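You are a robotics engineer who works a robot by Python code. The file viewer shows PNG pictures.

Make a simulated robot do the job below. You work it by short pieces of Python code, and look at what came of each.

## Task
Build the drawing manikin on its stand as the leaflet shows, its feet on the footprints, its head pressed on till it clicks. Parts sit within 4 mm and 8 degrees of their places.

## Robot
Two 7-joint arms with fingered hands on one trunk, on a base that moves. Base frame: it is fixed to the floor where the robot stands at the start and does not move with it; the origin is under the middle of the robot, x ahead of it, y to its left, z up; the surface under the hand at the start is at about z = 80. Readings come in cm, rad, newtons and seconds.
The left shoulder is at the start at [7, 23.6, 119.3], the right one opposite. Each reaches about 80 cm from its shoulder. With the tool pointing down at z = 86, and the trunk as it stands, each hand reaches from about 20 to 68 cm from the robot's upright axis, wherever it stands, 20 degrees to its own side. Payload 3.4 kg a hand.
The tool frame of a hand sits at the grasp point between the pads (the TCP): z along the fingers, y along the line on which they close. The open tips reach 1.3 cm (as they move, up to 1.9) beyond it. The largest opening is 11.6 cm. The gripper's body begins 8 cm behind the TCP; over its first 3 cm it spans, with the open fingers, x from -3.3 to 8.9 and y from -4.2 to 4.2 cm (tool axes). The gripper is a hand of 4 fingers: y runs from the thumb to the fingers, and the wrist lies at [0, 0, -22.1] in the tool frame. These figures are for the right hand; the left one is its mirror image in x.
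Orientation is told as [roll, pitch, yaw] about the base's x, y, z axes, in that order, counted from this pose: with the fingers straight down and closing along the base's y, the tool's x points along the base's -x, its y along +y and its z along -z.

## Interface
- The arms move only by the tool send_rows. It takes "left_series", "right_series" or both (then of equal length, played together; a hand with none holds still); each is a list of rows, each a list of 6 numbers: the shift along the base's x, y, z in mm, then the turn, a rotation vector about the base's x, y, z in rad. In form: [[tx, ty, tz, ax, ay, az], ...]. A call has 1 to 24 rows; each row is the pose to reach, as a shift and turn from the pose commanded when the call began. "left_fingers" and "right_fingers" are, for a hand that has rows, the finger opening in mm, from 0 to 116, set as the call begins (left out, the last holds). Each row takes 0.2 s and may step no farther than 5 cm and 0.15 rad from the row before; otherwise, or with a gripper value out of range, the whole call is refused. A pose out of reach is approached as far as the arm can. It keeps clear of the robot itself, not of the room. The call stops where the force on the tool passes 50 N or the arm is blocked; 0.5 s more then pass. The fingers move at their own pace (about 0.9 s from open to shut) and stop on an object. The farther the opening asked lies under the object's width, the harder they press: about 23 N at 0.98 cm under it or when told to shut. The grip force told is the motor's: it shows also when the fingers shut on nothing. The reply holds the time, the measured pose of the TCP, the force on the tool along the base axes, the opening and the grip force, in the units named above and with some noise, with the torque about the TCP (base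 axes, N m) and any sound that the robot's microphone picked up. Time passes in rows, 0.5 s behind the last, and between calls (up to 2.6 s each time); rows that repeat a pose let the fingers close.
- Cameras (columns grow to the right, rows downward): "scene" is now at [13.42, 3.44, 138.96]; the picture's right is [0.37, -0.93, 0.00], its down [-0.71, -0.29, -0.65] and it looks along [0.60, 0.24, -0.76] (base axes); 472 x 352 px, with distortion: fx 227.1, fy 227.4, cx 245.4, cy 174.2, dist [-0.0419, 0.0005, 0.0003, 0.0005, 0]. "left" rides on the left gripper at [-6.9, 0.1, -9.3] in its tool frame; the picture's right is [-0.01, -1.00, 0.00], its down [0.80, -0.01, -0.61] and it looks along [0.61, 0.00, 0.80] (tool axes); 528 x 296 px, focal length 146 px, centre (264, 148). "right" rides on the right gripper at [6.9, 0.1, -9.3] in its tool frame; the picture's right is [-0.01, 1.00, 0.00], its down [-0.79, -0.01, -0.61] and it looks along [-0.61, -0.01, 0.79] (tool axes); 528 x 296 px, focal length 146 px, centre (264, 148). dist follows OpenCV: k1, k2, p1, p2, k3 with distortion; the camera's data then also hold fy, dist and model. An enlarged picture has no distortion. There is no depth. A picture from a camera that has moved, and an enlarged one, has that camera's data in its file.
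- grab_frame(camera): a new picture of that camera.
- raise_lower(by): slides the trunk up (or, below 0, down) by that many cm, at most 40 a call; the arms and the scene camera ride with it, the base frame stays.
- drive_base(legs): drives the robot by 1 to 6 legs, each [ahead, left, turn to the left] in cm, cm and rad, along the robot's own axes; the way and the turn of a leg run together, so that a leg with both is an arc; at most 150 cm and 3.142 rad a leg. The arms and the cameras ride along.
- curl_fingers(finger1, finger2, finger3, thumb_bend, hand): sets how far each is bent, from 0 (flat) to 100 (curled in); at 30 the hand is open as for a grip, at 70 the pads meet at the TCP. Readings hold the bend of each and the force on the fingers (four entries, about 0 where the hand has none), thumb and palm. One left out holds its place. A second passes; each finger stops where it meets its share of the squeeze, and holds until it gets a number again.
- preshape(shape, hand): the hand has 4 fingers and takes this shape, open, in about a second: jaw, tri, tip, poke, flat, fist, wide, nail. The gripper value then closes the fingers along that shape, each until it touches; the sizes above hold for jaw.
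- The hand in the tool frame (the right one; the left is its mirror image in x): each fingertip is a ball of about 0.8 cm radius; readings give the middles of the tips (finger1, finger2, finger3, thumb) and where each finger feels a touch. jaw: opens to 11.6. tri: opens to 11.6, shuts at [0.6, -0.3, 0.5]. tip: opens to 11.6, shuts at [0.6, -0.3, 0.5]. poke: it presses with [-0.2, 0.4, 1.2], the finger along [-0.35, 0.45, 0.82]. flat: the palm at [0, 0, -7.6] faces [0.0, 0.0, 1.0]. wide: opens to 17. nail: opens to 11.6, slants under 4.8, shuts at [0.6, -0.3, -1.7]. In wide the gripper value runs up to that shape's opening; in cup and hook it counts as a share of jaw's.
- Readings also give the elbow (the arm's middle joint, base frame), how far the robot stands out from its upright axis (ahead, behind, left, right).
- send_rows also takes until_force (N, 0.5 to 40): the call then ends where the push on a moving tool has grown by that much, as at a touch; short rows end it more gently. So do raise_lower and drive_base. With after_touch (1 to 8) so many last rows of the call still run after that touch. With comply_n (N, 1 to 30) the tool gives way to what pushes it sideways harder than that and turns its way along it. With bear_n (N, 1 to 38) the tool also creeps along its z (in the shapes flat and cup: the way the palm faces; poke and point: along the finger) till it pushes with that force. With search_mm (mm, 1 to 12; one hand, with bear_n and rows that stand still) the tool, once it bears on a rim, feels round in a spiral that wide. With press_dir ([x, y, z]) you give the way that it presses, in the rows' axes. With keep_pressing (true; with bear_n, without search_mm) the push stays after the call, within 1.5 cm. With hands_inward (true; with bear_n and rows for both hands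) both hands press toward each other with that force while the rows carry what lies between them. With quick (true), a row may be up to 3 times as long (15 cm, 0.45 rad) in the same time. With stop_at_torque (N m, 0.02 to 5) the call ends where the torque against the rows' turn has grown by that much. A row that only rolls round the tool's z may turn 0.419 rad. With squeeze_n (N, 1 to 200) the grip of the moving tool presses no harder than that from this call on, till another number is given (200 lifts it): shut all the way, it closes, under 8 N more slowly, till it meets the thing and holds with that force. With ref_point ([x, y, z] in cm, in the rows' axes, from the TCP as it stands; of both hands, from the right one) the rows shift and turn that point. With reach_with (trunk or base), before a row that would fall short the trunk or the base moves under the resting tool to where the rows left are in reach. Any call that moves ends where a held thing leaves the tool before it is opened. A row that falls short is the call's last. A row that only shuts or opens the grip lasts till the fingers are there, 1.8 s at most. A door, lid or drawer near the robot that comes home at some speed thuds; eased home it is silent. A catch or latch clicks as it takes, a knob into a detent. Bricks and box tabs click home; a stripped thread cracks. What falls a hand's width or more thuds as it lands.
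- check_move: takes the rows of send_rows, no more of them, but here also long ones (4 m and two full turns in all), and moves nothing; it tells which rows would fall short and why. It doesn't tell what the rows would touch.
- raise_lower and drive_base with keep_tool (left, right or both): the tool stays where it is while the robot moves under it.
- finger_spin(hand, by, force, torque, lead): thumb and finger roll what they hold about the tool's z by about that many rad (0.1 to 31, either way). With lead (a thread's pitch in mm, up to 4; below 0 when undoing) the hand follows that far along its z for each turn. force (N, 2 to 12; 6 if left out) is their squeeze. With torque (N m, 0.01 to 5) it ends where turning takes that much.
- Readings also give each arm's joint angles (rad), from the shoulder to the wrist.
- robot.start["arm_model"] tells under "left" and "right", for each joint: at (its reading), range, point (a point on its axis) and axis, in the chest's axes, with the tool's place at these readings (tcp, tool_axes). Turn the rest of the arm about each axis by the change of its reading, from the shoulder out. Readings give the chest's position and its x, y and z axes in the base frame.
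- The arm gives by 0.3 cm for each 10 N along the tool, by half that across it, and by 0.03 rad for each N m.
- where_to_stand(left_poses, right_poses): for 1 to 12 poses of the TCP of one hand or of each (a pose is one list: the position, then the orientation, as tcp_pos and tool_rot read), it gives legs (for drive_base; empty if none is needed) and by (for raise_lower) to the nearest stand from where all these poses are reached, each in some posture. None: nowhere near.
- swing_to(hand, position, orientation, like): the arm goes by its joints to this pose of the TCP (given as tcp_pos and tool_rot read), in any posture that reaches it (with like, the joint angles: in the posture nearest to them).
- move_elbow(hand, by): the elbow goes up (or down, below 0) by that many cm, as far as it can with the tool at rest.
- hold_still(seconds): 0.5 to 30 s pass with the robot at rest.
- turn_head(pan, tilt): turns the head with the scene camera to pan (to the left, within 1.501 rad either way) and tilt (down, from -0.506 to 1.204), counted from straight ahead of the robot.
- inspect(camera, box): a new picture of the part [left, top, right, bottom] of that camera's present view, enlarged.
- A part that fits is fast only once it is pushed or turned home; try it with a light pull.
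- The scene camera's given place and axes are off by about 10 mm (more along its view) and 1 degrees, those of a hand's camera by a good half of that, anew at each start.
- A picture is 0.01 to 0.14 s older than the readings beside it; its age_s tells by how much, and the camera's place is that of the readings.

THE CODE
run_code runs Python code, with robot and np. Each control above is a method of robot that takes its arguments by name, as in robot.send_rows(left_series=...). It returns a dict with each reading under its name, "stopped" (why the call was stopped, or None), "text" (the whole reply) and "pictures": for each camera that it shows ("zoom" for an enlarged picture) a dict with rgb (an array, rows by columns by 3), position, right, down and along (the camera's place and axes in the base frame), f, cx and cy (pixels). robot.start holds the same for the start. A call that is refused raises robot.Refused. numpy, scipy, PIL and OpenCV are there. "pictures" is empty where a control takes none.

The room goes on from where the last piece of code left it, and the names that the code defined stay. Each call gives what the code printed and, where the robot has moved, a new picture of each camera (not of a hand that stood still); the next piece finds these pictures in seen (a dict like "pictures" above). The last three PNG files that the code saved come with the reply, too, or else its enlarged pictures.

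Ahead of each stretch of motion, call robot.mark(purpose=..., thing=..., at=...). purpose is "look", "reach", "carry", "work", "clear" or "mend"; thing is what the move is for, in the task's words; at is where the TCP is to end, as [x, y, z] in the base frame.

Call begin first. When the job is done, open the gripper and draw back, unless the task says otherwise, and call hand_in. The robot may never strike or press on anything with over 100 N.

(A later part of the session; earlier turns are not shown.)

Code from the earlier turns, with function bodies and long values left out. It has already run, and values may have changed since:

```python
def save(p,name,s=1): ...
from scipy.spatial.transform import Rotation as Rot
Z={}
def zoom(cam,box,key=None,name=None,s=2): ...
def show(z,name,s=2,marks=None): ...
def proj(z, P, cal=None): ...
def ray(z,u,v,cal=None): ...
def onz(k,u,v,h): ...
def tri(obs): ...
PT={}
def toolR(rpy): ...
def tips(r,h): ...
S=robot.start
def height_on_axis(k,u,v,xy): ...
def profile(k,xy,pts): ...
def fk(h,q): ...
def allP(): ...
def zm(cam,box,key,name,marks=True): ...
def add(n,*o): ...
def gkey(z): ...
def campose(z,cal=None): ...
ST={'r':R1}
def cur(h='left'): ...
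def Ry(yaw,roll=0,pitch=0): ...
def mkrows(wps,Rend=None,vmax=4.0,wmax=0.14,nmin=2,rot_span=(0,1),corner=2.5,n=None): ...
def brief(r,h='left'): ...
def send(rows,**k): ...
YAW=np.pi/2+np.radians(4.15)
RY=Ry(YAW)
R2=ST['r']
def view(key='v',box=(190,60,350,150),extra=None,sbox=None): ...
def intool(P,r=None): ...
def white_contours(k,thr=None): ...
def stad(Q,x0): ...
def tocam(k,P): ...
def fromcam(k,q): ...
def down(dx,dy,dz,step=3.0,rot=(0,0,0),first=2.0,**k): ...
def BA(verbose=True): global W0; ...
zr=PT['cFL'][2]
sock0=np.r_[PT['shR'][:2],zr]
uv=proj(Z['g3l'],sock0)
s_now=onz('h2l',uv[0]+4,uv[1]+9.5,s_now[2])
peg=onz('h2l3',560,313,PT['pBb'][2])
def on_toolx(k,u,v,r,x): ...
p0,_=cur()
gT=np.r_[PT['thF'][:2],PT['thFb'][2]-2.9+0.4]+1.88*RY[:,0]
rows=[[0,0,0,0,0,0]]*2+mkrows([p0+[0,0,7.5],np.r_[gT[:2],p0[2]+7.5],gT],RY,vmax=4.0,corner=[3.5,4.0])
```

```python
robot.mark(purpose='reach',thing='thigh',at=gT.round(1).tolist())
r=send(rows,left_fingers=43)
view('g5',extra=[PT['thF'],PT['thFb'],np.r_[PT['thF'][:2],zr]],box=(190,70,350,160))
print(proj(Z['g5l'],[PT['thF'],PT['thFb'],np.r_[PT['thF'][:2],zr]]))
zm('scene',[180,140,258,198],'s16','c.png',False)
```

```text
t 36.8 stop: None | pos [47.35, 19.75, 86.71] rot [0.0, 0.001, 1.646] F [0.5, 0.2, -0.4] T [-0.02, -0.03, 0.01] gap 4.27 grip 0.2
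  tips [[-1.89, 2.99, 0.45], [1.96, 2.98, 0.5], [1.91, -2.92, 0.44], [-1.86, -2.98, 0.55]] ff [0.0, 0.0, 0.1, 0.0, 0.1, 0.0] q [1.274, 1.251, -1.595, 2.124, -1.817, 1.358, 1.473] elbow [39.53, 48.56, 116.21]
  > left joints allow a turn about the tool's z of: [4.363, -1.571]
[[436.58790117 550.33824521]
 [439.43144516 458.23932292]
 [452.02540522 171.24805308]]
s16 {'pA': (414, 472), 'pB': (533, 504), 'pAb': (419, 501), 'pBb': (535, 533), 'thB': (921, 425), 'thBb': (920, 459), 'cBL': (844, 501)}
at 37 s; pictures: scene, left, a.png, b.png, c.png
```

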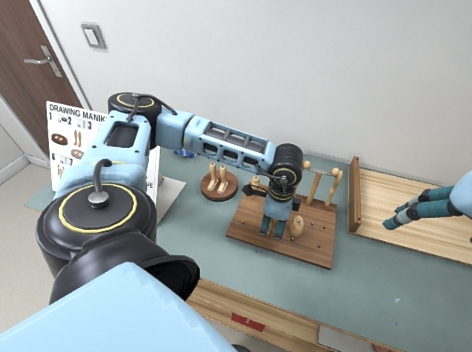

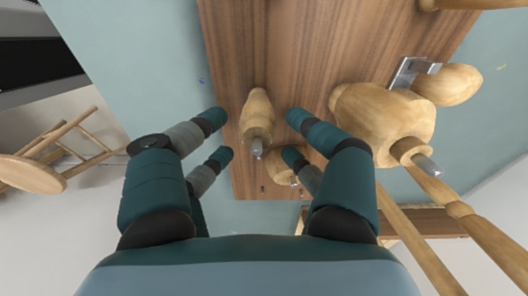

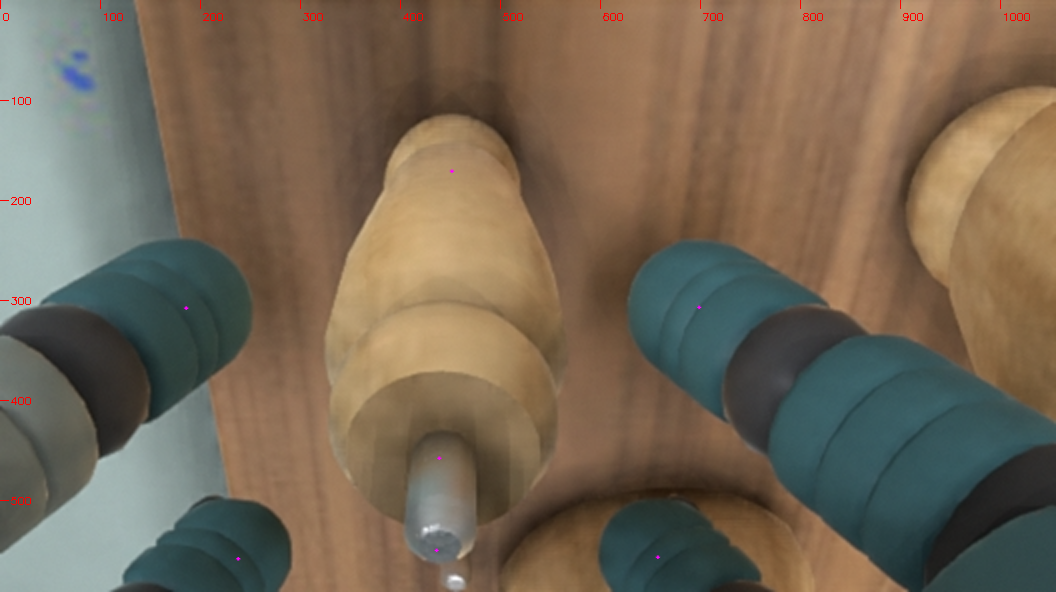

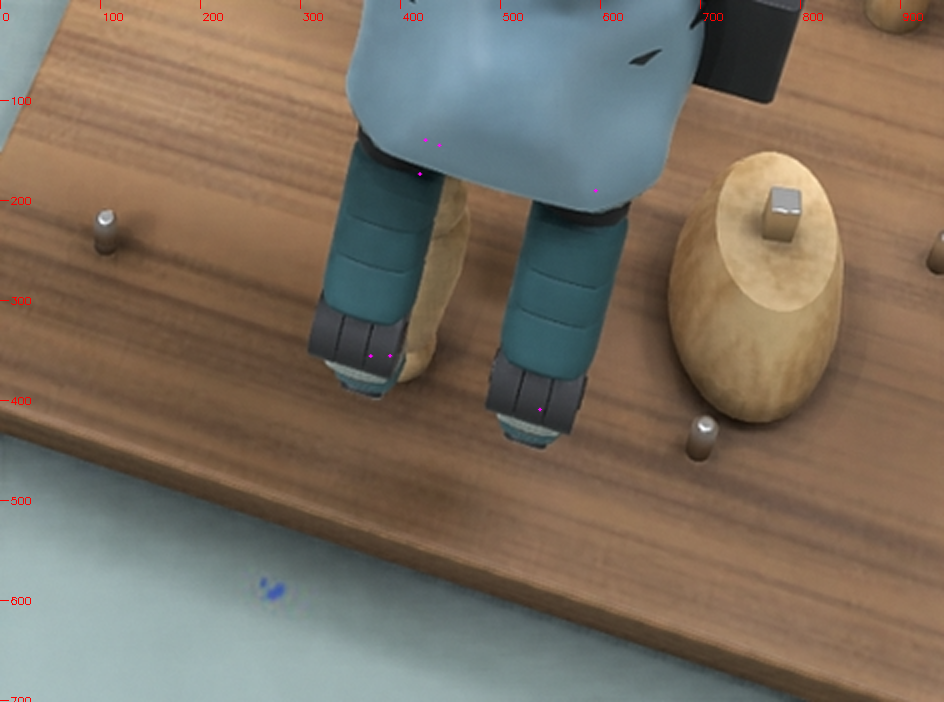

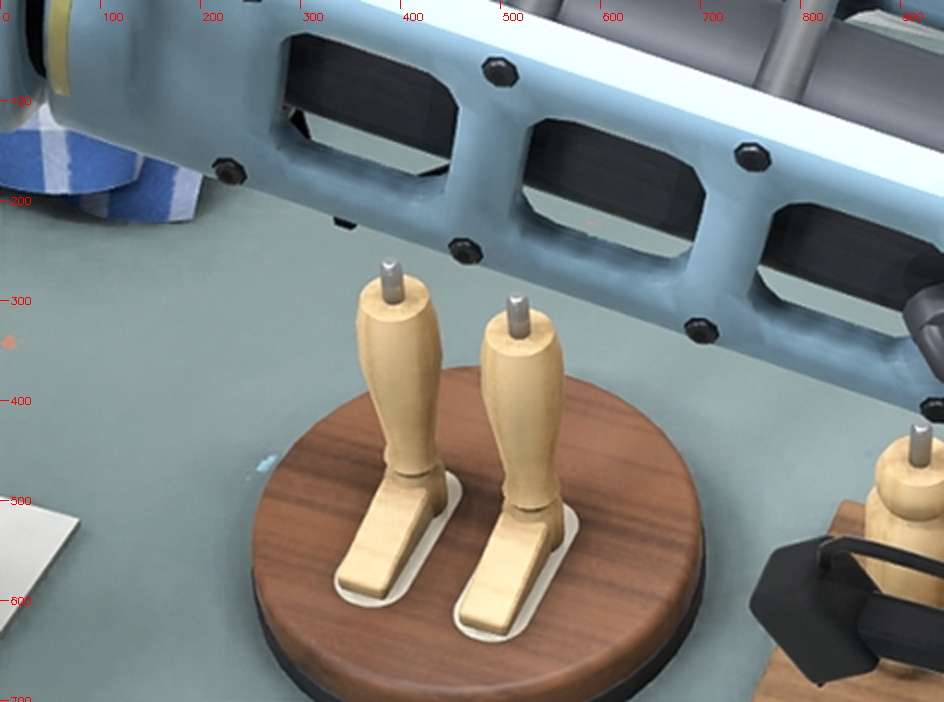

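```python
add('thF',('g5l',439,545)); add('thFb',('g5l',442,449)); add('blu',('g5l',78,78)); add('sp1',('g5l',455,582)); add('kA',('s16',391,262)); add('thB',('s16',921,427))
BA(['kA','thF','cFL','pA','pB'])
zr=PT['cFL'][2]
kB=onz('s16',518,297,PT['kA'][2]); print('kB',kB)
r=send([[0,0,0,0,0,0]]*2,left_fingers=8,squeeze_n=15)
zoom('left',(190,70,350,160),'g6l','c.png')
pg,_=cur()
hov=pg+np.r_[(kB-PT['thF'])[:2],kB[2]-zr+0.9]
robot.mark(purpose='carry',thing='thigh',at=(hov-[0,0,2.2]).round(1).tolist())
rows=mkrows([pg+[0,0,12.5],hov+[0,0,1.8],hov],RY,vmax=3.5,corner=[5,1.7],rot_span=(0.2,0.8)); print(len(rows)); print((np.array(rows)[:,:3]/10+pg).round(1).tolist())
if r['left_finger forces'][0]>4 and r['left_finger forces'][4]>4:
    r=send(rows)
    view('h3',extra=[kB,PT['kA']],box=(190,70,350,160))
    z=zoom('left',(212,42,312,110),'h3l3'); show(z,'c.png',marks=proj(z,[kB,PT['kA']])/2-0.5); print(proj(z,[kB,PT['kA']]))
```

```text
cost 54.1 n 247 W0 [-0.027 -0.011 -0.   ]
scene [ 0.46 -0.32 -0.6 ] [-0.02  0.59 -0.91]
left [ 0.38  0.27 -0.28] [-0.57  0.9   0.48]
right [ 0.18 -0.43 -0.58] [ 0.43 -0.03  0.12]
pA [58.03 44.56 83.47] []
pB [58.29 40.96 83.47] []
thF [47.24 21.6  90.47] []
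cFL [42.   32.16 81.26] []
kA [58.07 44.55 91.49] []
kB [58.27612445 40.92104152 91.49330968]
t 38.1 stop: None | pos [47.34, 19.76, 86.71] rot [0.0, 0.003, 1.646] F [0.7, -0.6, 0.3] T [-0.02, -0.01, 0.0] gap 1.93 grip 6.5
  tips [[-1.91, 1.94, 0.51], [1.92, 0.68, 0.04], [1.88, -0.83, 0.07], [-1.89, -1.72, 0.41]] ff [7.5, 0.1, 0.1, 0.0, 7.5, 0.0] q [1.274, 1.251, -1.595, 2.126, -1.817, 1.358, 1.473] elbow [39.53, 48.56, 116.21]
  > left_mean force: [-0.13, 0.16, -0.08]
  > left_touch: [[-1.61, 1.29, 0.39], -, -, [-1.72, -1.22, 0.39]]
  > right_mean force: [0.02, -0.12, -0.05]
  > left joints allow a turn about the tool's z of: [4.363, -1.571]
14
[[47.3, 19.8, 87.2], [47.3, 19.8, 88.6], [47.3, 19.8, 90.9], [47.3, 19.8, 94.0], [47.7, 20.3, 97.2], [48.9, 22.6, 99.1], [50.6, 25.4, 99.3], [52.2, 28.2, 99.4], [53.8, 31.0, 99.5], [55.4, 33.9, 99.5], [57.0, 36.6, 99.6], [58.1, 38.6, 99.5], [58.4, 39.1, 98.3], [58.4, 39.1, 97.8]]
t 41.4 stop: None | pos [58.35, 39.05, 97.87] rot [0.003, -0.003, 1.644] F [0.3, 0.1, 0.2] T [0.0, 0.02, 0.0] gap 1.85 grip 7.3
  tips [[-1.89, 1.79, 0.41], [1.92, 0.68, 0.04], [1.88, -0.83, 0.07], [-1.89, -1.72, 0.41]] ff [6.8, 0.0, 0.0, 0.0, 6.7, 0.1] q [1.37, 1.62, -1.351, 1.766, -1.559, 1.59, 0.719] elbow [32.35, 54.54, 119.71]
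  > left_touch: [[-1.74, 1.3, 0.43], -, -, [-1.71, -1.18, 0.46]]
  > left joints allow a turn about the tool's z of: [3.665, -2.269]
[[490.03612839 443.02898487]
 [490.82905909  97.80822942]]
at 41 s; pictures: scene, left, a.png, b.png, c.png
```

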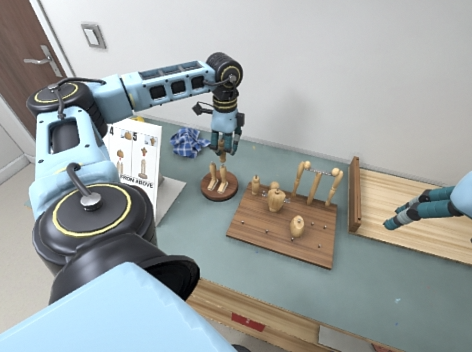

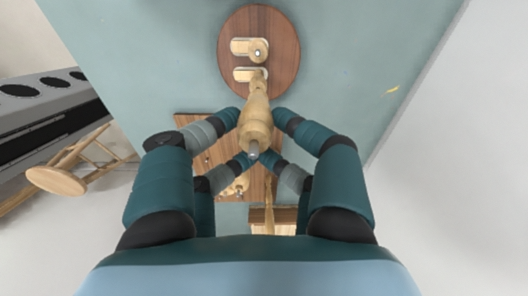

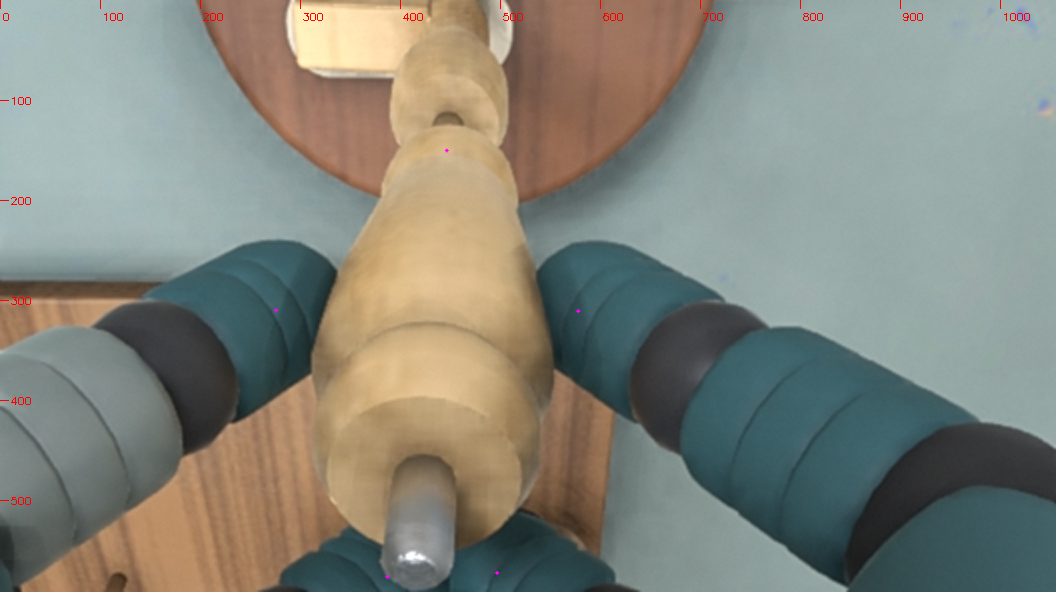

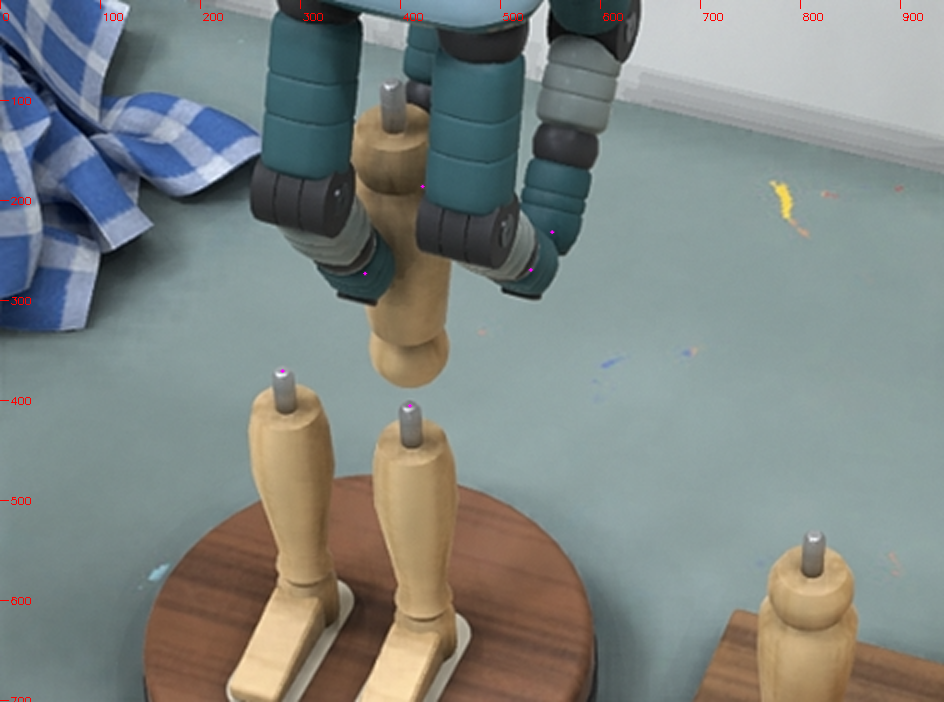

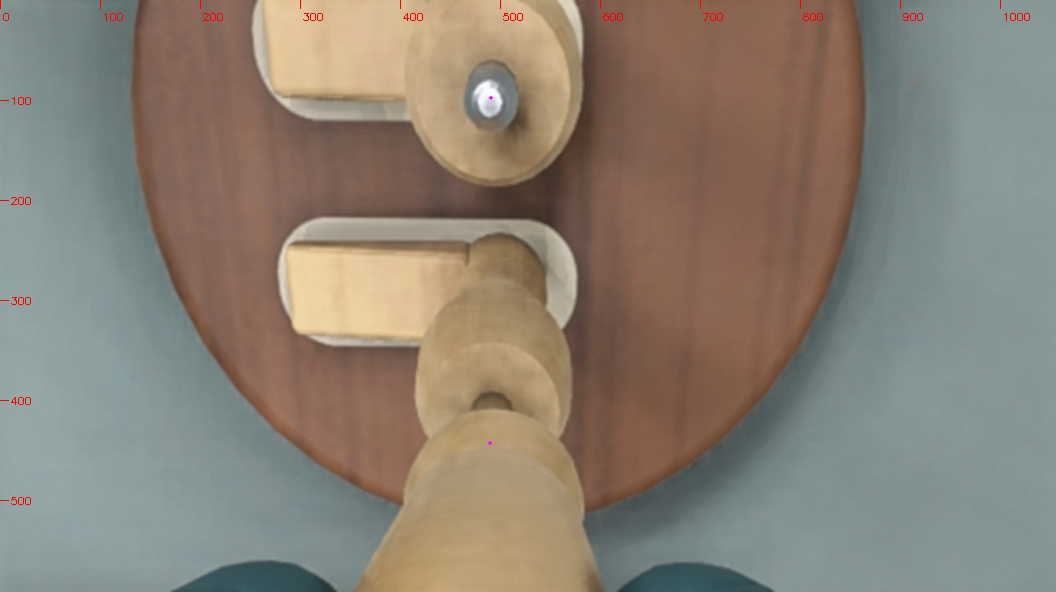

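```python
sock0=np.r_[PT['thF'][:2],zr]
uv=proj(Z['g5l'],sock0); s_now=fromcam('h3l',tocam('g5l',sock0))
s_now=onz('h3l',uv[0]-3,uv[1]+11,s_now[2]); print('socket',s_now)
peg=onz('h3l3',492,413,kB[2]-1.3); print('peg',peg, peg-s_now, kB-s_now)
print('top',onz('h3l',417,570,s_now[2]+PT['thF'][2]-zr),onz('h3s',391,84,s_now[2]+PT['thF'][2]-zr))
print('scene: ball centre',onz('h3s',409.5,348,s_now[2]+0.75), 'peg',onz('h3s',410,406,kB[2]))
```

```text
socket [58.35415074 40.74319127 92.4356969 ]
peg [58.27618702 40.9113475  90.19330968] [-0.07796372  0.16815623 -2.24238721] [-0.07802629  0.17785025 -0.94238721]
top [ 58.25281077  40.60626117 101.65193143] [ 58.43308931  40.88190961 101.65193143]
scene: ball centre [58.62025706 41.01002469 93.1856969 ] peg [58.26598397 40.91553679 91.49330968]
at 41 s; pictures: none, as the robot has not moved
```

```python
r=down(-0.9,1.4,27,until_force=4)
view('i3',extra=[kB,PT['kA']],box=(190,70,350,160))
```

```text
t 44.4 stop: stopped in row 10 (left hand): the force on the tool changed by as much as was asked; the commanded pose now lies on the row's line, as far along as the tool got | pos [58.38, 38.96, 95.32] rot [0.003, -0.003, 1.644] F [0.1, 0.6, 0.6] T [0.0, -0.01, -0.01] gap 1.82 grip 10.2
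  tips [[-1.89, 1.79, 0.41], [1.88, 0.63, 0.09], [1.84, -0.72, 0.12], [-1.86, -1.73, 0.35]] ff [9.9, 0.0, 0.0, 0.0, 10.1, 0.0] q [1.325, 1.623, -1.384, 1.773, -1.573, 1.513, 0.723] elbow [32.12, 54.91, 119.9]
  > left_touch: [[-1.75, 1.3, 0.46], -, -, [-1.75, -1.24, 0.33]]
  > left joints allow a turn about the tool's z of: [3.665, -2.269]
  > stopped in row 10 (left hand): the force on the tool changed by as much as was asked; the commanded pose now lies on the row's line, as far along as the tool got
  moved [ 0.03 -0.09 -2.55]
at 44 s; pictures: scene, left, a.png, b.png
```

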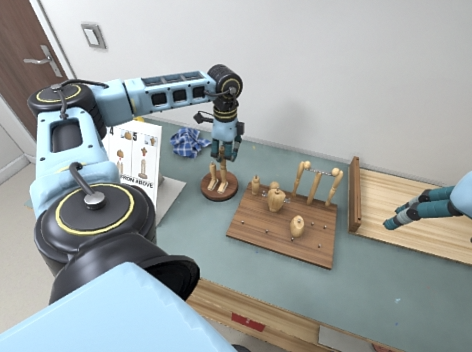

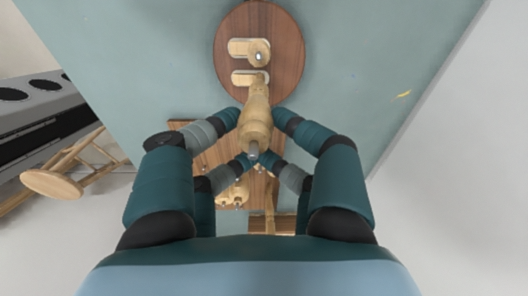

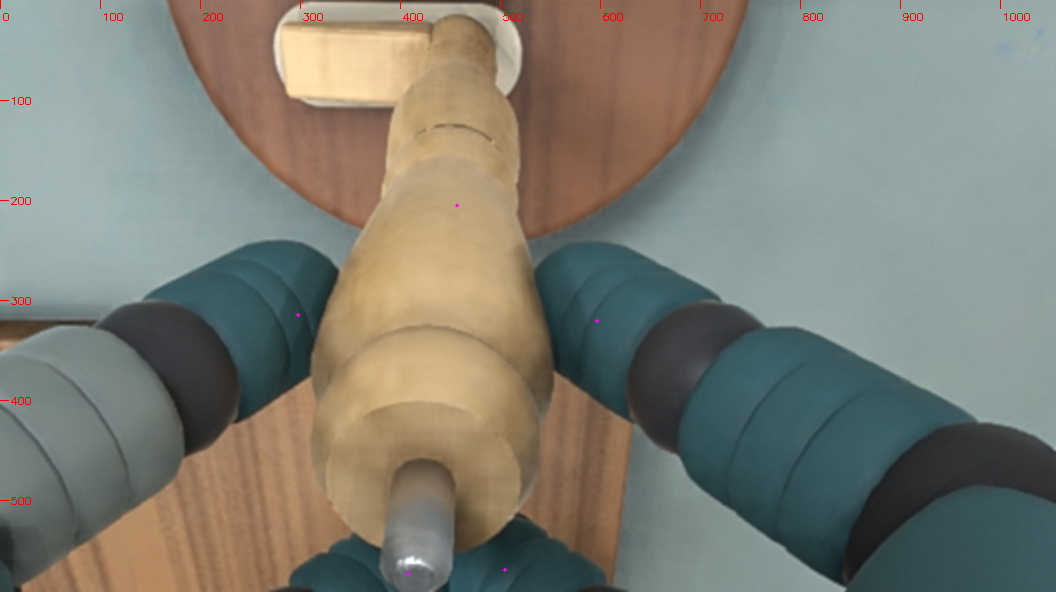

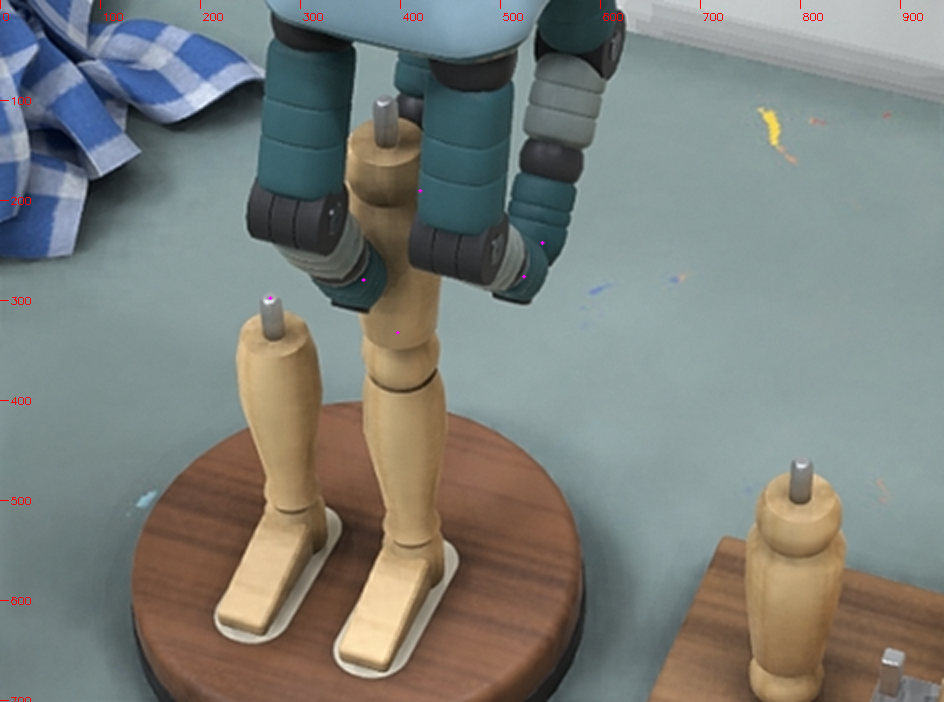

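```python
zm('right',[352,112,440,162],'r8','a.png',False)
zm('scene',[245,165,323,223],'s17','b.png',False)
zm('scene',[180,115,258,173],'s18','c.png',False)
```

```text
r8 {}
s17 {'thF': (295, 601), 'thFb': (289, 635), 'sp2': (822, 698), 'pel': (658, 660), 'chR': (536, 402), 'chL': (225, 318), 'neck': (395, 273), 'neckb': (389, 308), 'thB': (135, 124), 'thBb': (133, 158), 'cBL': (57, 199)}
s18 {'kA': (393, 565)}
at 44 s; pictures: a.png, b.png, c.png
```

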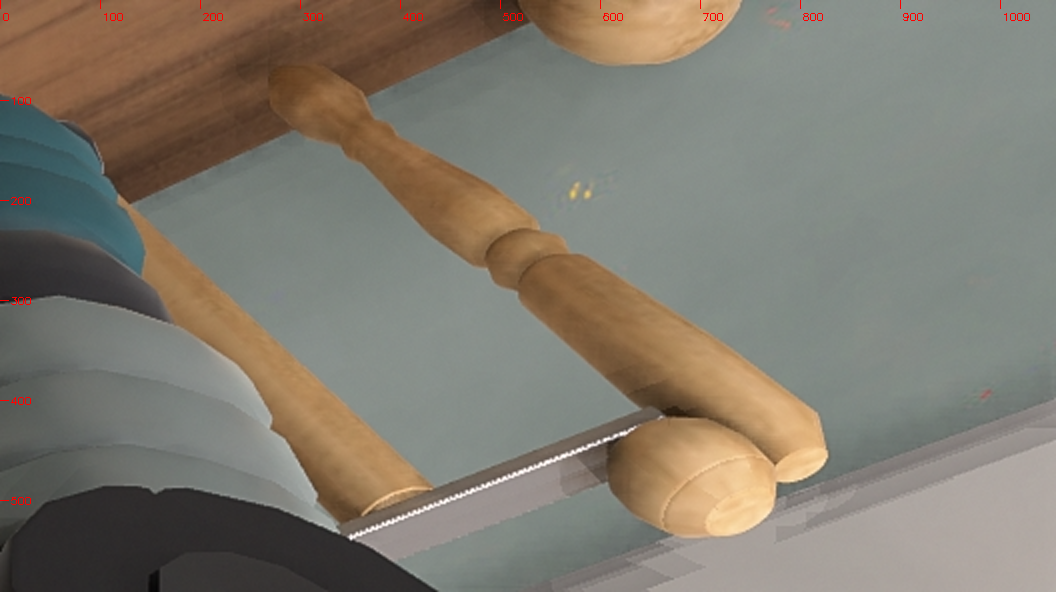

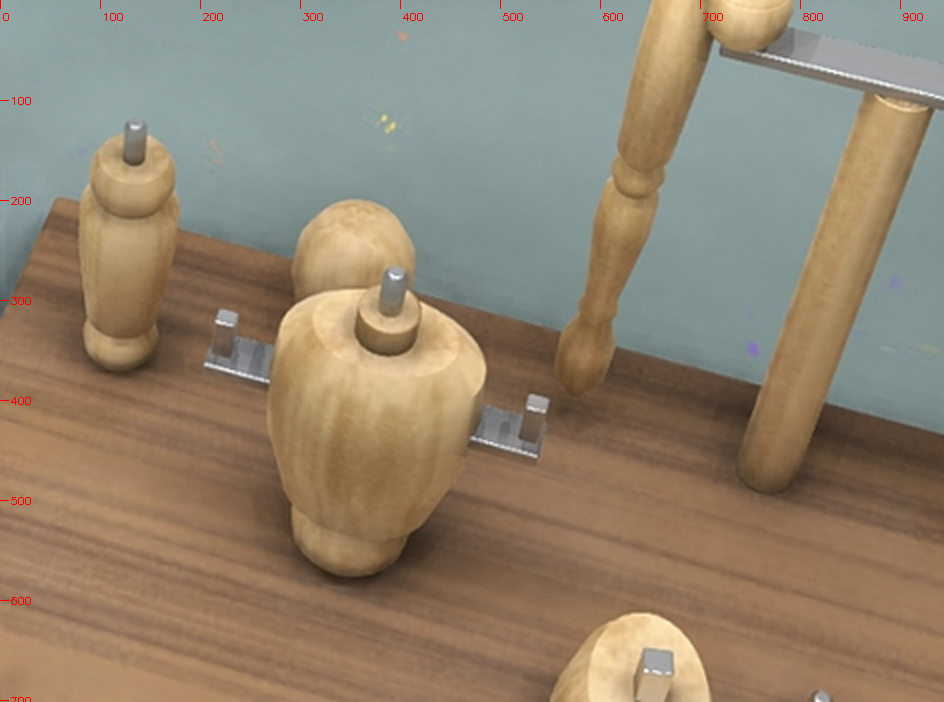

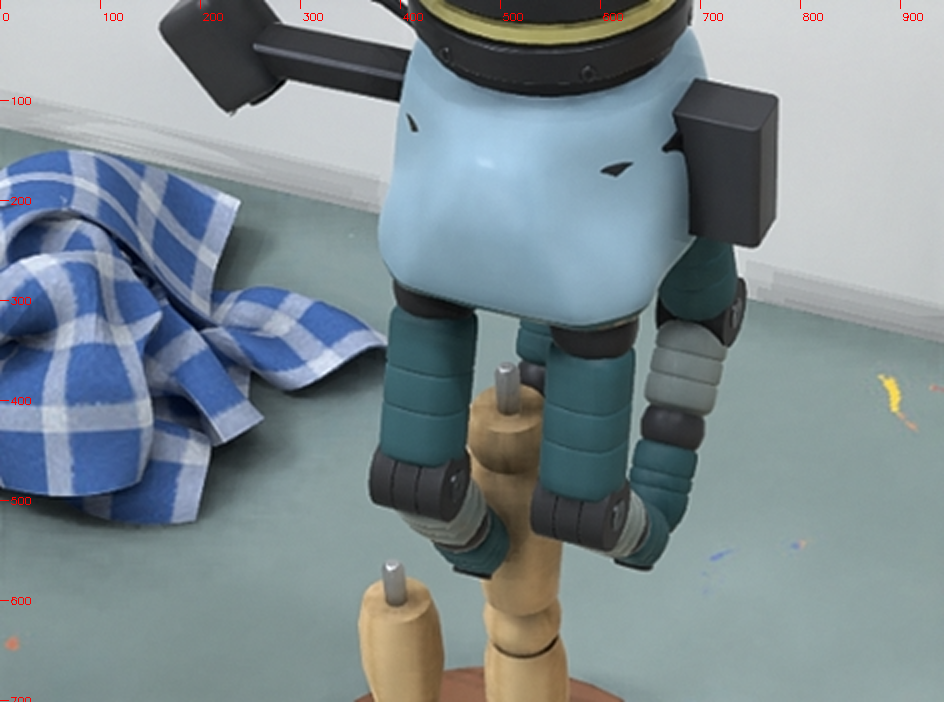

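```python
bLt=tri([('r8',738,513),('s13',388,119),('s4',770,88)]); bLc=tri([('r8',692,477),('s13',385,157),('s4',769,125)])
uLt=tri([('r8',801,464),('s13',329,126),('s4',716,97)]); hL=tri([('r8',315,103),('s13',220,505),('s4',677,493)]); eL=tri([('r8',526,258),('s13',272,328),('s4',696,308)])
print('ball top',bLt,'ball c',bLc,'upper top',uLt,'elbow',eL,'hand',hL)
bRt=onz('s13',736,202,bLt[2]); bRc=onz('s13',729,239,bLc[2]); uRt=onz('s13',794,236,uLt[2]); hR=onz('s13',631,615,hL[2]); print(bRt,bRc,uRt,hR)
hd=tri([('l7',459,481),('r6',352,503)]); print('head',hd, proj(Z['s17'],hd))
def cyl(a,b,r,n=12):
    a,b=np.array(a,float),np.array(b,float); m=max(2,int(np.linalg.norm(b-a)/0.5)+1); t=np.linspace(0,2*np.pi,n,endpoint=False)
    rx,ry=(r if hasattr(r,'__len__') else (r,r))
    return np.array([a+(b-a)*s+[rx*np.cos(u),ry*np.sin(u),0] for s in np.linspace(0,1,m) for u in t]+[a,b])
def V(P,z): return np.r_[P[:2],z]
def limb(P,z0,h,r): return np.vstack([cyl(V(P,z0),V(P,z0+h),r),cyl(V(P,z0+h),V(P,z0+h+1.3),0.28,4)])
def chest(P,z0,yaw=0.072):
    u=np.array([-np.sin(yaw),np.cos(yaw),0])
    return np.vstack([cyl(V(P,z0+1),V(P,z0+7.6),(1.85,2.7),20),cyl(V(P,z0+7.6),V(P,z0+8.5),(1.3,1.8)),cyl(V(P,z0+8.5),V(P,z0+9.6),0.7),cyl(V(P,z0+9.6),V(P,z0+10.9),0.28,4)]+[cyl(V(P,z0+6.2)+s*3.85*u,V(P,z0+7.6)+s*3.85*u,0.35,6) for s in (1,-1)]+[cyl(V(P,z0+6.2)+s*2.5*u,V(P,z0+6.2)+s*4*u,0.55,6) for s in (1,-1)])
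def arm(bc,ut,h): return np.vstack([cyl(bc-[0,0,1],bc+[0,0,1],1.0),cyl(ut,h-[0,0,1],0.85)])
WORLD={'legA':limb(PT['kA'],82.2,8.05,1.12),'legB':limb(kB,82.2,16,1.3),'thB':limb(PT['thB'],zr,7.95,1.3),'chest':chest(PT['neck'],zr),
 'pelvis':np.vstack([cyl(V(PT['pel'],zr),V(PT['pel'],zr+4.1),(3.1,2.1),20),cyl(V(PT['pel'],zr+4),V(PT['pel'],zr+5.4),0.45,4)]),
 'head':cyl(V(hd,zr),V(hd,zr+4.6),1.75),'armL':arm(bLc,uLt,hL),'armR':arm(bRc,uRt,hR),
 'post':np.vstack([cyl(V((bLc+bRc)/2,zr),V((bLc+bRc)/2,bLc[2]-1),0.85),cyl(bLc-[0,0,1.1],bRc-[0,0,1.1],0.6)])}
def seg(Q,a,b):
    a,b=np.array(a,float),np.array(b,float); t=np.clip((Q-a)@(b-a)/((b-a)@(b-a)),0,1); return np.linalg.norm(Q-a-t[:,None]*(b-a),axis=1)
def box(Q,lo,hi): return np.linalg.norm(np.maximum(0,np.maximum(np.array(lo)-Q,Q-np.array(hi))),axis=1)
def hand_d(Q,t):
    D={}
    for nm,sx,sy,tt in [('f1',-1,1,t[0]),('th',-1,-1,t[0]),('f2',1,1,t[1]),('f3',1,-1,t[1])]:
        k=4.1+0.53*tt; tip=[1.9*sx,sy*tt,0.45]; kn=[1.9*sx,sy*k,-4.7]; mid=[1.9*sx,sy*(tt+k)/2+sy*0.2,-2.0]
        D[nm]=np.minimum.reduce([seg(Q,tip,mid)-0.85,seg(Q,mid,kn)-1.05,np.linalg.norm(Q-kn,axis=1)-1.45,seg(Q,kn,[1.9*sx,sy*3,-9])-1.25])
    D['body']=box(Q,[-3.3,-4.2,-14],[3.3,4.2,-7.6]); D['cam']=box(Q,[-8.9,-2.2,-13],[-3.3,2.2,-8]); D['box']=box(Q,[3.3,-2.5,-15],[5.5,2.5,-9]); D['wrist']=seg(Q,[0,0,-15],[0,0,-24])-5
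    return D
def clear(rows,t=(3,3),skip=(),held=None,p0=None,R0=None,thr=1.5):
    if p0 is None: p0,R0=cur()
    A=np.vstack([np.zeros(6),rows]); out={}
    for i in range(len(A)-1):
        for s in (0.33,0.66,1):
            a=A[i]+(A[i+1]-A[i])*s; p=p0+a[:3]/10; R=Rot.from_rotvec(a[3:]).as_matrix()@R0
            for w,Q in WORLD.items():
                if w in skip: continue
                q=(Q-p)@R; D=hand_d(q,t)
                for j,(ha,hb,hr) in enumerate(held or []): D['held%d'%j]=seg(q,ha,hb)-hr
                for nm,d in D.items():
                    if d.min()<out.get((w,nm),(thr,))[0]: out[(w,nm)]=(round(float(d.min()),2),i)
    print('near:',out)
RT=Ry(YAW-np.radians(40))
p0,_=cur()
gT=np.r_[PT['thB'][:2],PT['thFb'][2]-2.9+0.4]-1.9*RT[:,0]
rows=[[0,0,0,0,0,0]]*2+mkrows([p0+[0.3,-4,1.0],V(gT,p0[2]+1.0),gT],RT,vmax=3.0,corner=[2,3.0],rot_span=(0.1,0.6)); print(len(rows),gT)
print((np.array(rows)[:,:3]/10+p0).round(1).tolist()); clear(rows)
```

```text
ball top [62.37743187 16.62136197 98.35428978] ball c [62.00213279 16.43617032 97.58915091] upper top [62.10828964 17.82900779 97.92538497] elbow [62.03944255 17.87869831 91.13348489] hand [62.22174857 18.01903627 83.89195792]
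[62.89617706  8.91328143 98.35428978] [62.51404807  8.78682885 97.58915091] [62.82272279  7.5186963  97.92538497] [63.01902974  7.27327344 83.89195792]
head [62.70900904 24.55241396 83.81970435] [354.85941947 266.69691122]
16 [60.29418041 31.55569598 86.6524401 ]
[[58.4, 39.0, 95.3], [58.4, 39.0, 95.3], [58.4, 38.7, 95.4], [58.4, 38.1, 95.5], [58.5, 37.0, 95.8], [58.7, 35.5, 96.1], [59.2, 34.0, 96.3], [59.8, 32.6, 96.2], [60.2, 31.7, 95.0], [60.3, 31.6, 93.4], [60.3, 31.6, 91.8], [60.3, 31.6, 90.2], [60.3, 31.6, 88.7], [60.3, 31.6, 87.6], [60.3, 31.6, 86.9], [60.3, 31.6, 86.7]]
near: {('legB', 'f1'): (0.91, 0), ('legB', 'th'): (0.82, 0), ('thB', 'f2'): (0.86, 12), ('thB', 'f3'): (0.86, 12), ('head', 'f3'): (1.28, 15)}
at 44 s; pictures: none, as the robot has not moved
```

```python
robot.mark(purpose='reach',thing='thigh',at=gT.round(1).tolist())
r=send(rows,left_fingers=43); print(r['left_bend'])
E=[PT['thB'],PT['thBb'],np.r_[PT['thB'][:2],zr]]
view('g7',extra=E,box=(180,105,340,215))
print(proj(Z['g7l'],E)); print(intool(PT['thBb']))
```

```text
t 48.8 stop: None | pos [60.23, 31.68, 86.64] rot [-0.001, -0.001, 0.943] F [-0.6, 0.0, -0.8] T [-0.02, -0.03, 0.0] gap 4.33 grip 0.1
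  tips [[-1.83, 2.95, 0.47], [1.92, 2.96, 0.57], [1.94, -3.06, 0.55], [-1.97, -3.03, 0.45]] ff [0.0, 0.0, 0.0, 0.1, 0.1, 0.0] q [1.164, 1.365, -1.417, 1.658, -1.681, 1.333, 0.173] elbow [37.1, 50.91, 116.31]
  > left joints allow a turn about the tool's z of: [3.142, -2.793]
[55.0, 55.0, 55.0, 55.0]
[[535.08157772 487.89789175]
 [536.26186844 412.9514557 ]
 [534.74869879 128.35329572]]
[ 1.97260374 -0.14942444 -2.58946341]
at 49 s; pictures: scene, left, a.png, b.png
```

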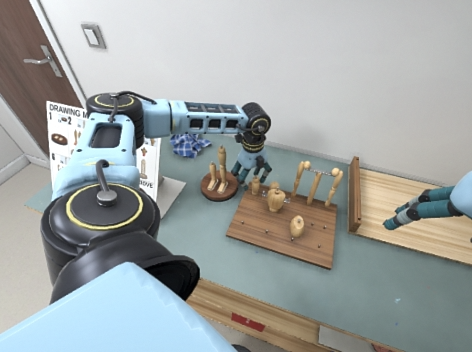

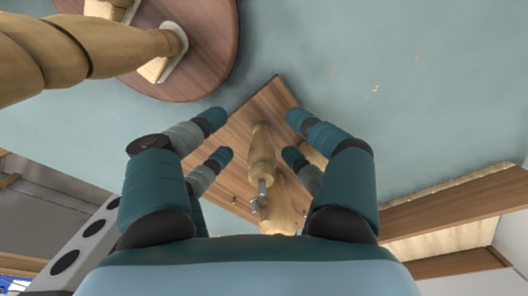

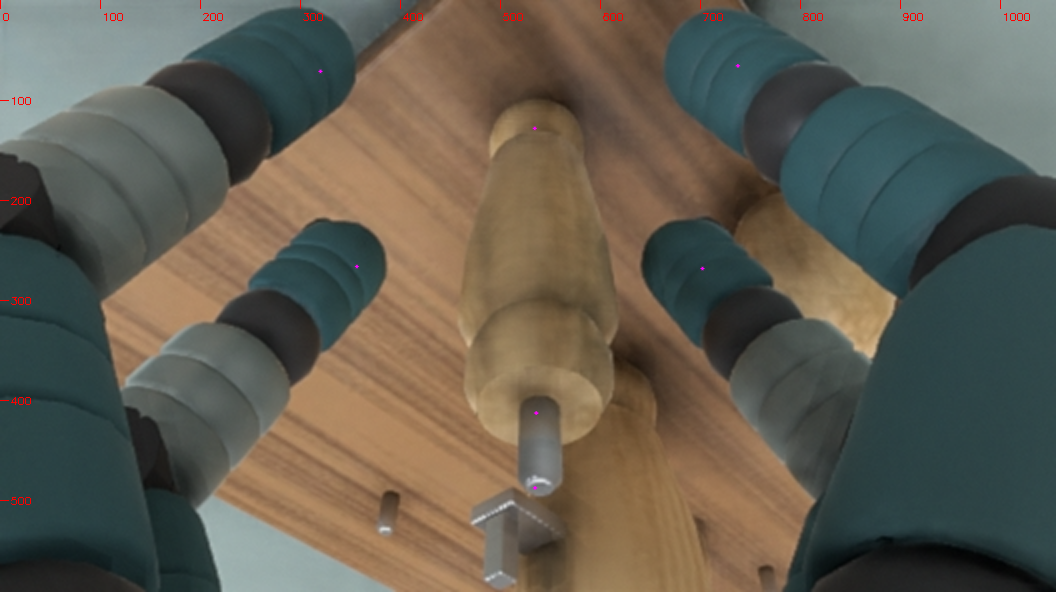

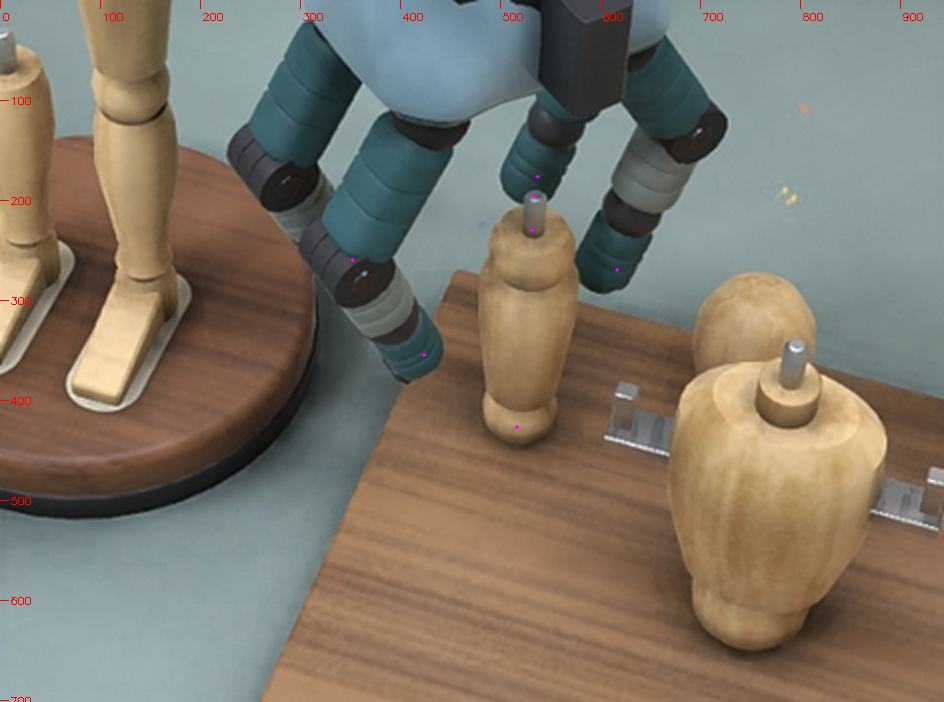

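```python
# tool pose belonging to a hand picture
def nomcam(z):
    R=np.array([z['right'],z['down'],z['along']],float).T; U,_,Vt=np.linalg.svd(R); return np.array(z['position'],float),U@Vt
pc,Rc=nomcam(S['pictures']['left']); Rt=toolR(S['left_tool_rot']); MP=(pc-np.array(S['left_tcp_pos']))@Rt; MR=Rt.T@Rc; print(MP,MR.round(4))
def toolof(z):
    pc,Rc=nomcam(z); Rt=Rc@MR.T; return pc-Rt@MP,Rt
def rpy(R): return Rot.from_matrix(R@np.diag([-1.,1,-1])).as_euler('xyz')
for k in ['g1l','l10','g2l','h1l','h1l3','i1l','g3l','h2l','i2l','g5l','h3l','i3l','g7l']:
    p,R=toolof(Z[k]); print(k,p.round(2),rpy(R).round(4))
p,R=toolof(Z['g7l']); T=p+np.array(ST['r']['left_fingertips'])@R.T; print(proj(Z['g7l'],T))
top=onz('g7l',539,408,PT['thFb'][2]); print(top,(top-p)@R)
```

```text
[-7.06069647  0.22069282 -9.3072907 ] [[-9.100e-03  7.940e-01  6.079e-01]
 [-1.000e+00 -6.800e-03 -6.200e-03]
 [-8.000e-04 -6.079e-01  7.940e-01]]
g1l [47.48 27.13 87.87] [-1.1000e-03 -0.0000e+00  1.6482e+00]
l10 [47.48 27.13 87.87] [-1.1000e-03 -0.0000e+00  1.6482e+00]
g2l [47.49 27.14 87.9 ] [-2.4000e-03  7.0000e-04  1.6482e+00]
h1l [58.42 42.56 90.99] [ 0.0077 -0.0037  1.6569]
h1l3 [58.42 42.56 90.99] [ 0.0077 -0.0037  1.6569]
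i1l [58.44 42.68 88.59] [ 0.0067 -0.0024  1.6572]
g3l [49.11  4.8  88.02] [-0.0064  0.0024  1.6408]
h2l [58.54 39.18 90.88] [3.1000e-03 1.2000e-03 1.6446e+00]
i2l [58.64 39.21 88.79] [4.5000e-03 2.0000e-04 1.6444e+00]
g5l [47.44 19.65 86.76] [ 2.0000e-03 -1.0000e-03  1.6427e+00]
h3l [58.62 38.97 98.01] [ 0.0045 -0.0026  1.6436]
i3l [58.42 38.97 95.57] [ 0.0034 -0.0044  1.6447]
g7l [60.15 31.7  86.79] [ 0.003  -0.0037  0.9451]
[[312.61580121  78.6358017 ]
 [351.15056502 273.63446976]
 [699.23391971 274.22035581]
 [733.89722838  71.3703899 ]]
[59.23065427 29.98595141 89.1524401 ] [ 1.92143196 -0.2519591  -2.37445708]
at 49 s; pictures: none, as the robot has not moved
```

```python
MP=np.array([-6.9,0.1,-9.3])
d=R@[0.17,-0.38,0]*10
r=send([[d[0],d[1],0,0,0,0]])
zoom('left',(180,105,340,215),'g7bl','c.png')
r=robot.curl_fingers(finger2=72,finger3=72,hand='left'); ST['r']=r; brief(r); print(r['left_bend'])
view('g8',extra=E,box=(180,105,340,215))
```

```text
t 49.5 stop: None | pos [60.34, 31.41, 86.79] rot [-0.003, -0.001, 0.943] F [0.7, 0.5, -0.5] T [0.0, 0.0, -0.02] gap 4.33 grip 0.0
  tips [[-1.83, 2.95, 0.47], [1.92, 2.96, 0.57], [1.94, -3.06, 0.55], [-1.97, -3.03, 0.45]] ff [0.0, 0.1, 0.1, 0.1, 0.0, 0.1] q [1.166, 1.349, -1.415, 1.648, -1.682, 1.337, 0.176] elbow [37.32, 50.21, 116.43]
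  > left joints allow a turn about the tool's z of: [3.142, -2.793]
t 50.6 stop: None | pos [60.32, 31.4, 86.79] rot [-0.003, -0.001, 0.943] F [-0.7, -0.2, -0.3] T [0.0, -0.02, -0.02] gap 4.48 grip 3.2
  tips [[-1.83, 2.95, 0.47], [1.92, 1.85, 0.55], [1.96, -1.95, 0.58], [-1.97, -3.03, 0.45]] ff [0.0, 3.3, 3.0, 0.0, 0.1, 0.0] q [1.166, 1.349, -1.415, 1.648, -1.682, 1.337, 0.176] elbow [37.32, 50.21, 116.43]
  > left_mean force: [-0.02, -0.22, -0.1]
  > left_touch: [-, [1.88, 1.27, 0.59], [1.74, -1.21, 0.57], -]
  > right_mean force: [0.27, -0.36, -0.18]
[55.0, 62.0, 62.0, 55.0]
at 51 s; pictures: scene, left, c.png, a.png, b.png
```

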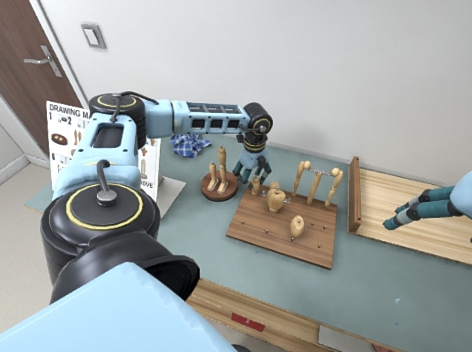

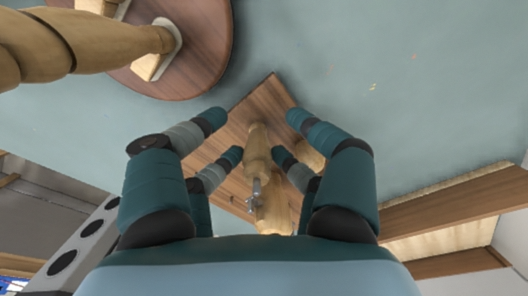

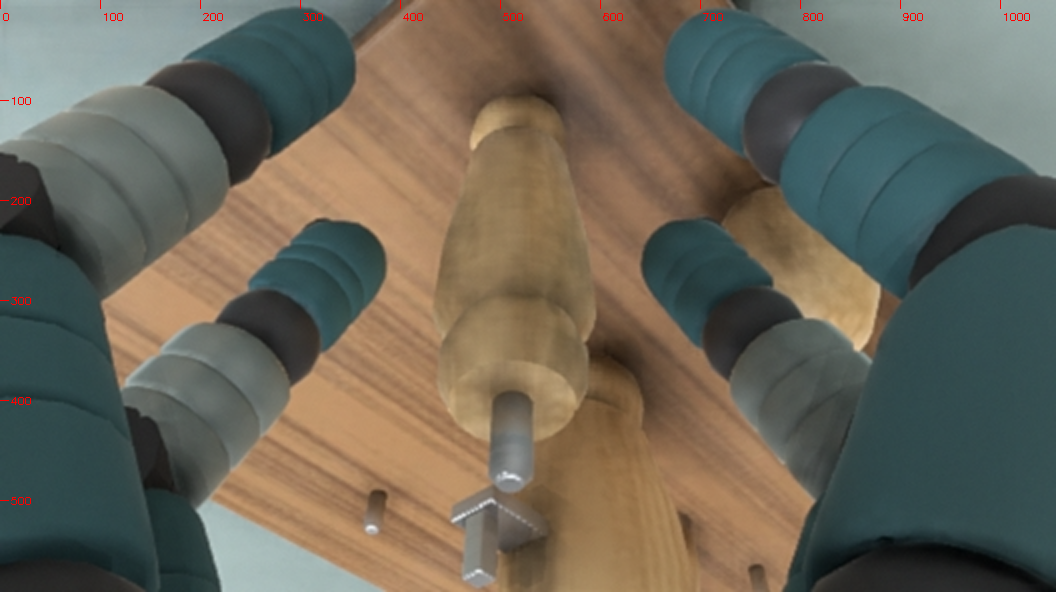

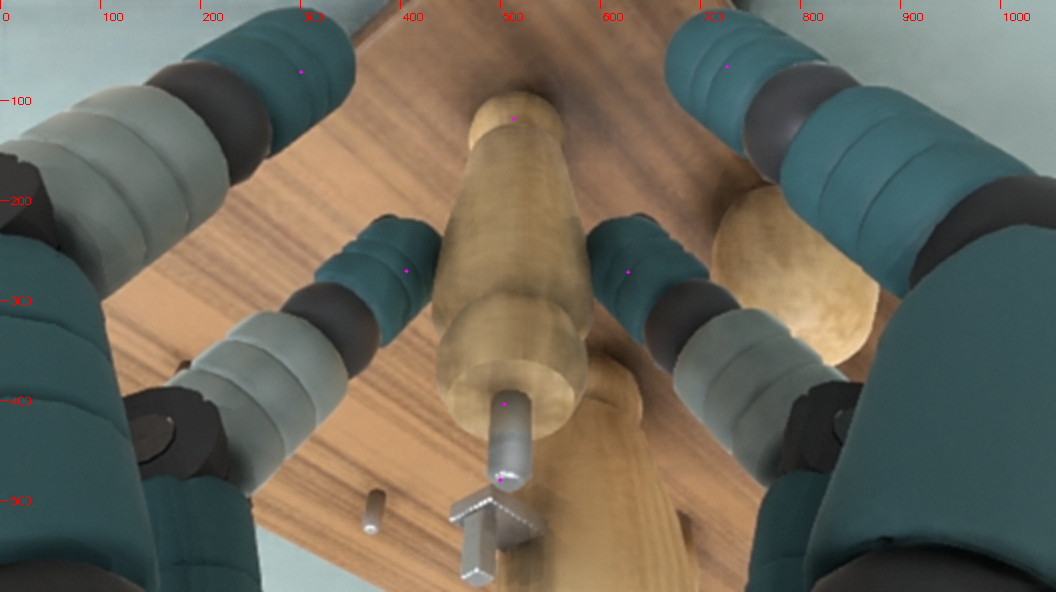

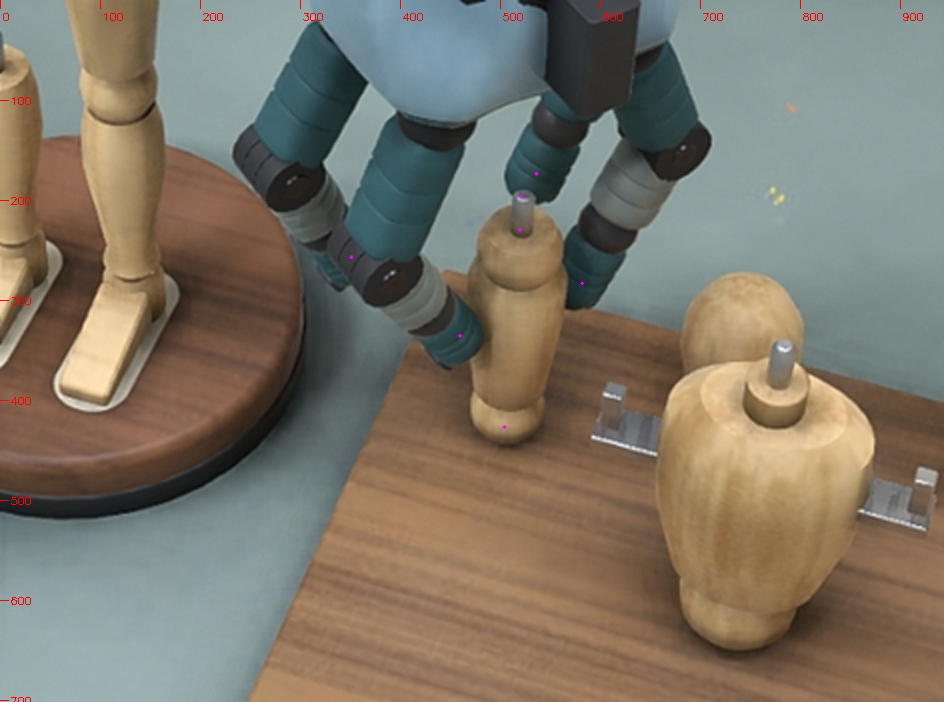

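```python
pg=np.array([60.33,31.40,86.79]); Rg=cur()[1]
sock_t=np.array([1.92,-0.02,pg[2]-zr]); print(intool(np.r_[PT['thB'][:2],zr]))
hov=np.r_[PT['kA'][:2],PT['kA'][2]+0.9]-RY@sock_t; print(hov)
rows=mkrows([V(pg,106.5),V(hov,106.5),hov],RY,vmax=3.8,corner=[5,2.5],rot_span=(0.3,0.72)); print(len(rows))
print((np.array(rows)[:,:3]/10+pg).round(1).tolist())
WORLD.pop('thB',None)
clear(rows,t=(3,1.9),held=[([1.92,0,-2.5],[1.92,0,3],1.3),([1.92,0,3],[1.92,0,sock_t[2]-0.9],1.0)])
print(robot.check_move(left_series=rows)['text'])
```

```text
[1.79468484 0.12495726 5.53076721]
[57.91472827 46.4644993  97.92621879]
16
[[60.3, 31.4, 87.2], [60.3, 31.4, 88.5], [60.3, 31.4, 90.6], [60.3, 31.4, 93.6], [60.3, 31.4, 97.0], [60.3, 31.4, 100.4], [60.3, 31.7, 103.7], [59.9, 33.9, 106.1], [59.4, 37.3, 106.5], [58.9, 40.6, 106.5], [58.3, 43.9, 106.5], [57.9, 46.4, 104.7], [57.9, 46.5, 101.7], [57.9, 46.5, 99.6], [57.9, 46.5, 98.4], [57.9, 46.5, 97.9]]
near: {('legB', 'held1'): (1.32, 12), ('legB', 'held0'): (1.04, 15), ('legA', 'held1'): (0.74, 15)}
every row is in reach
left fingertips at the last pose, as now bent (base frame): [[54.9, 48.2, 97.4], [56.2, 44.5, 97.3], [60.0, 44.7, 97.3], [60.8, 48.6, 97.4]]
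at 51 s; pictures: scene
```

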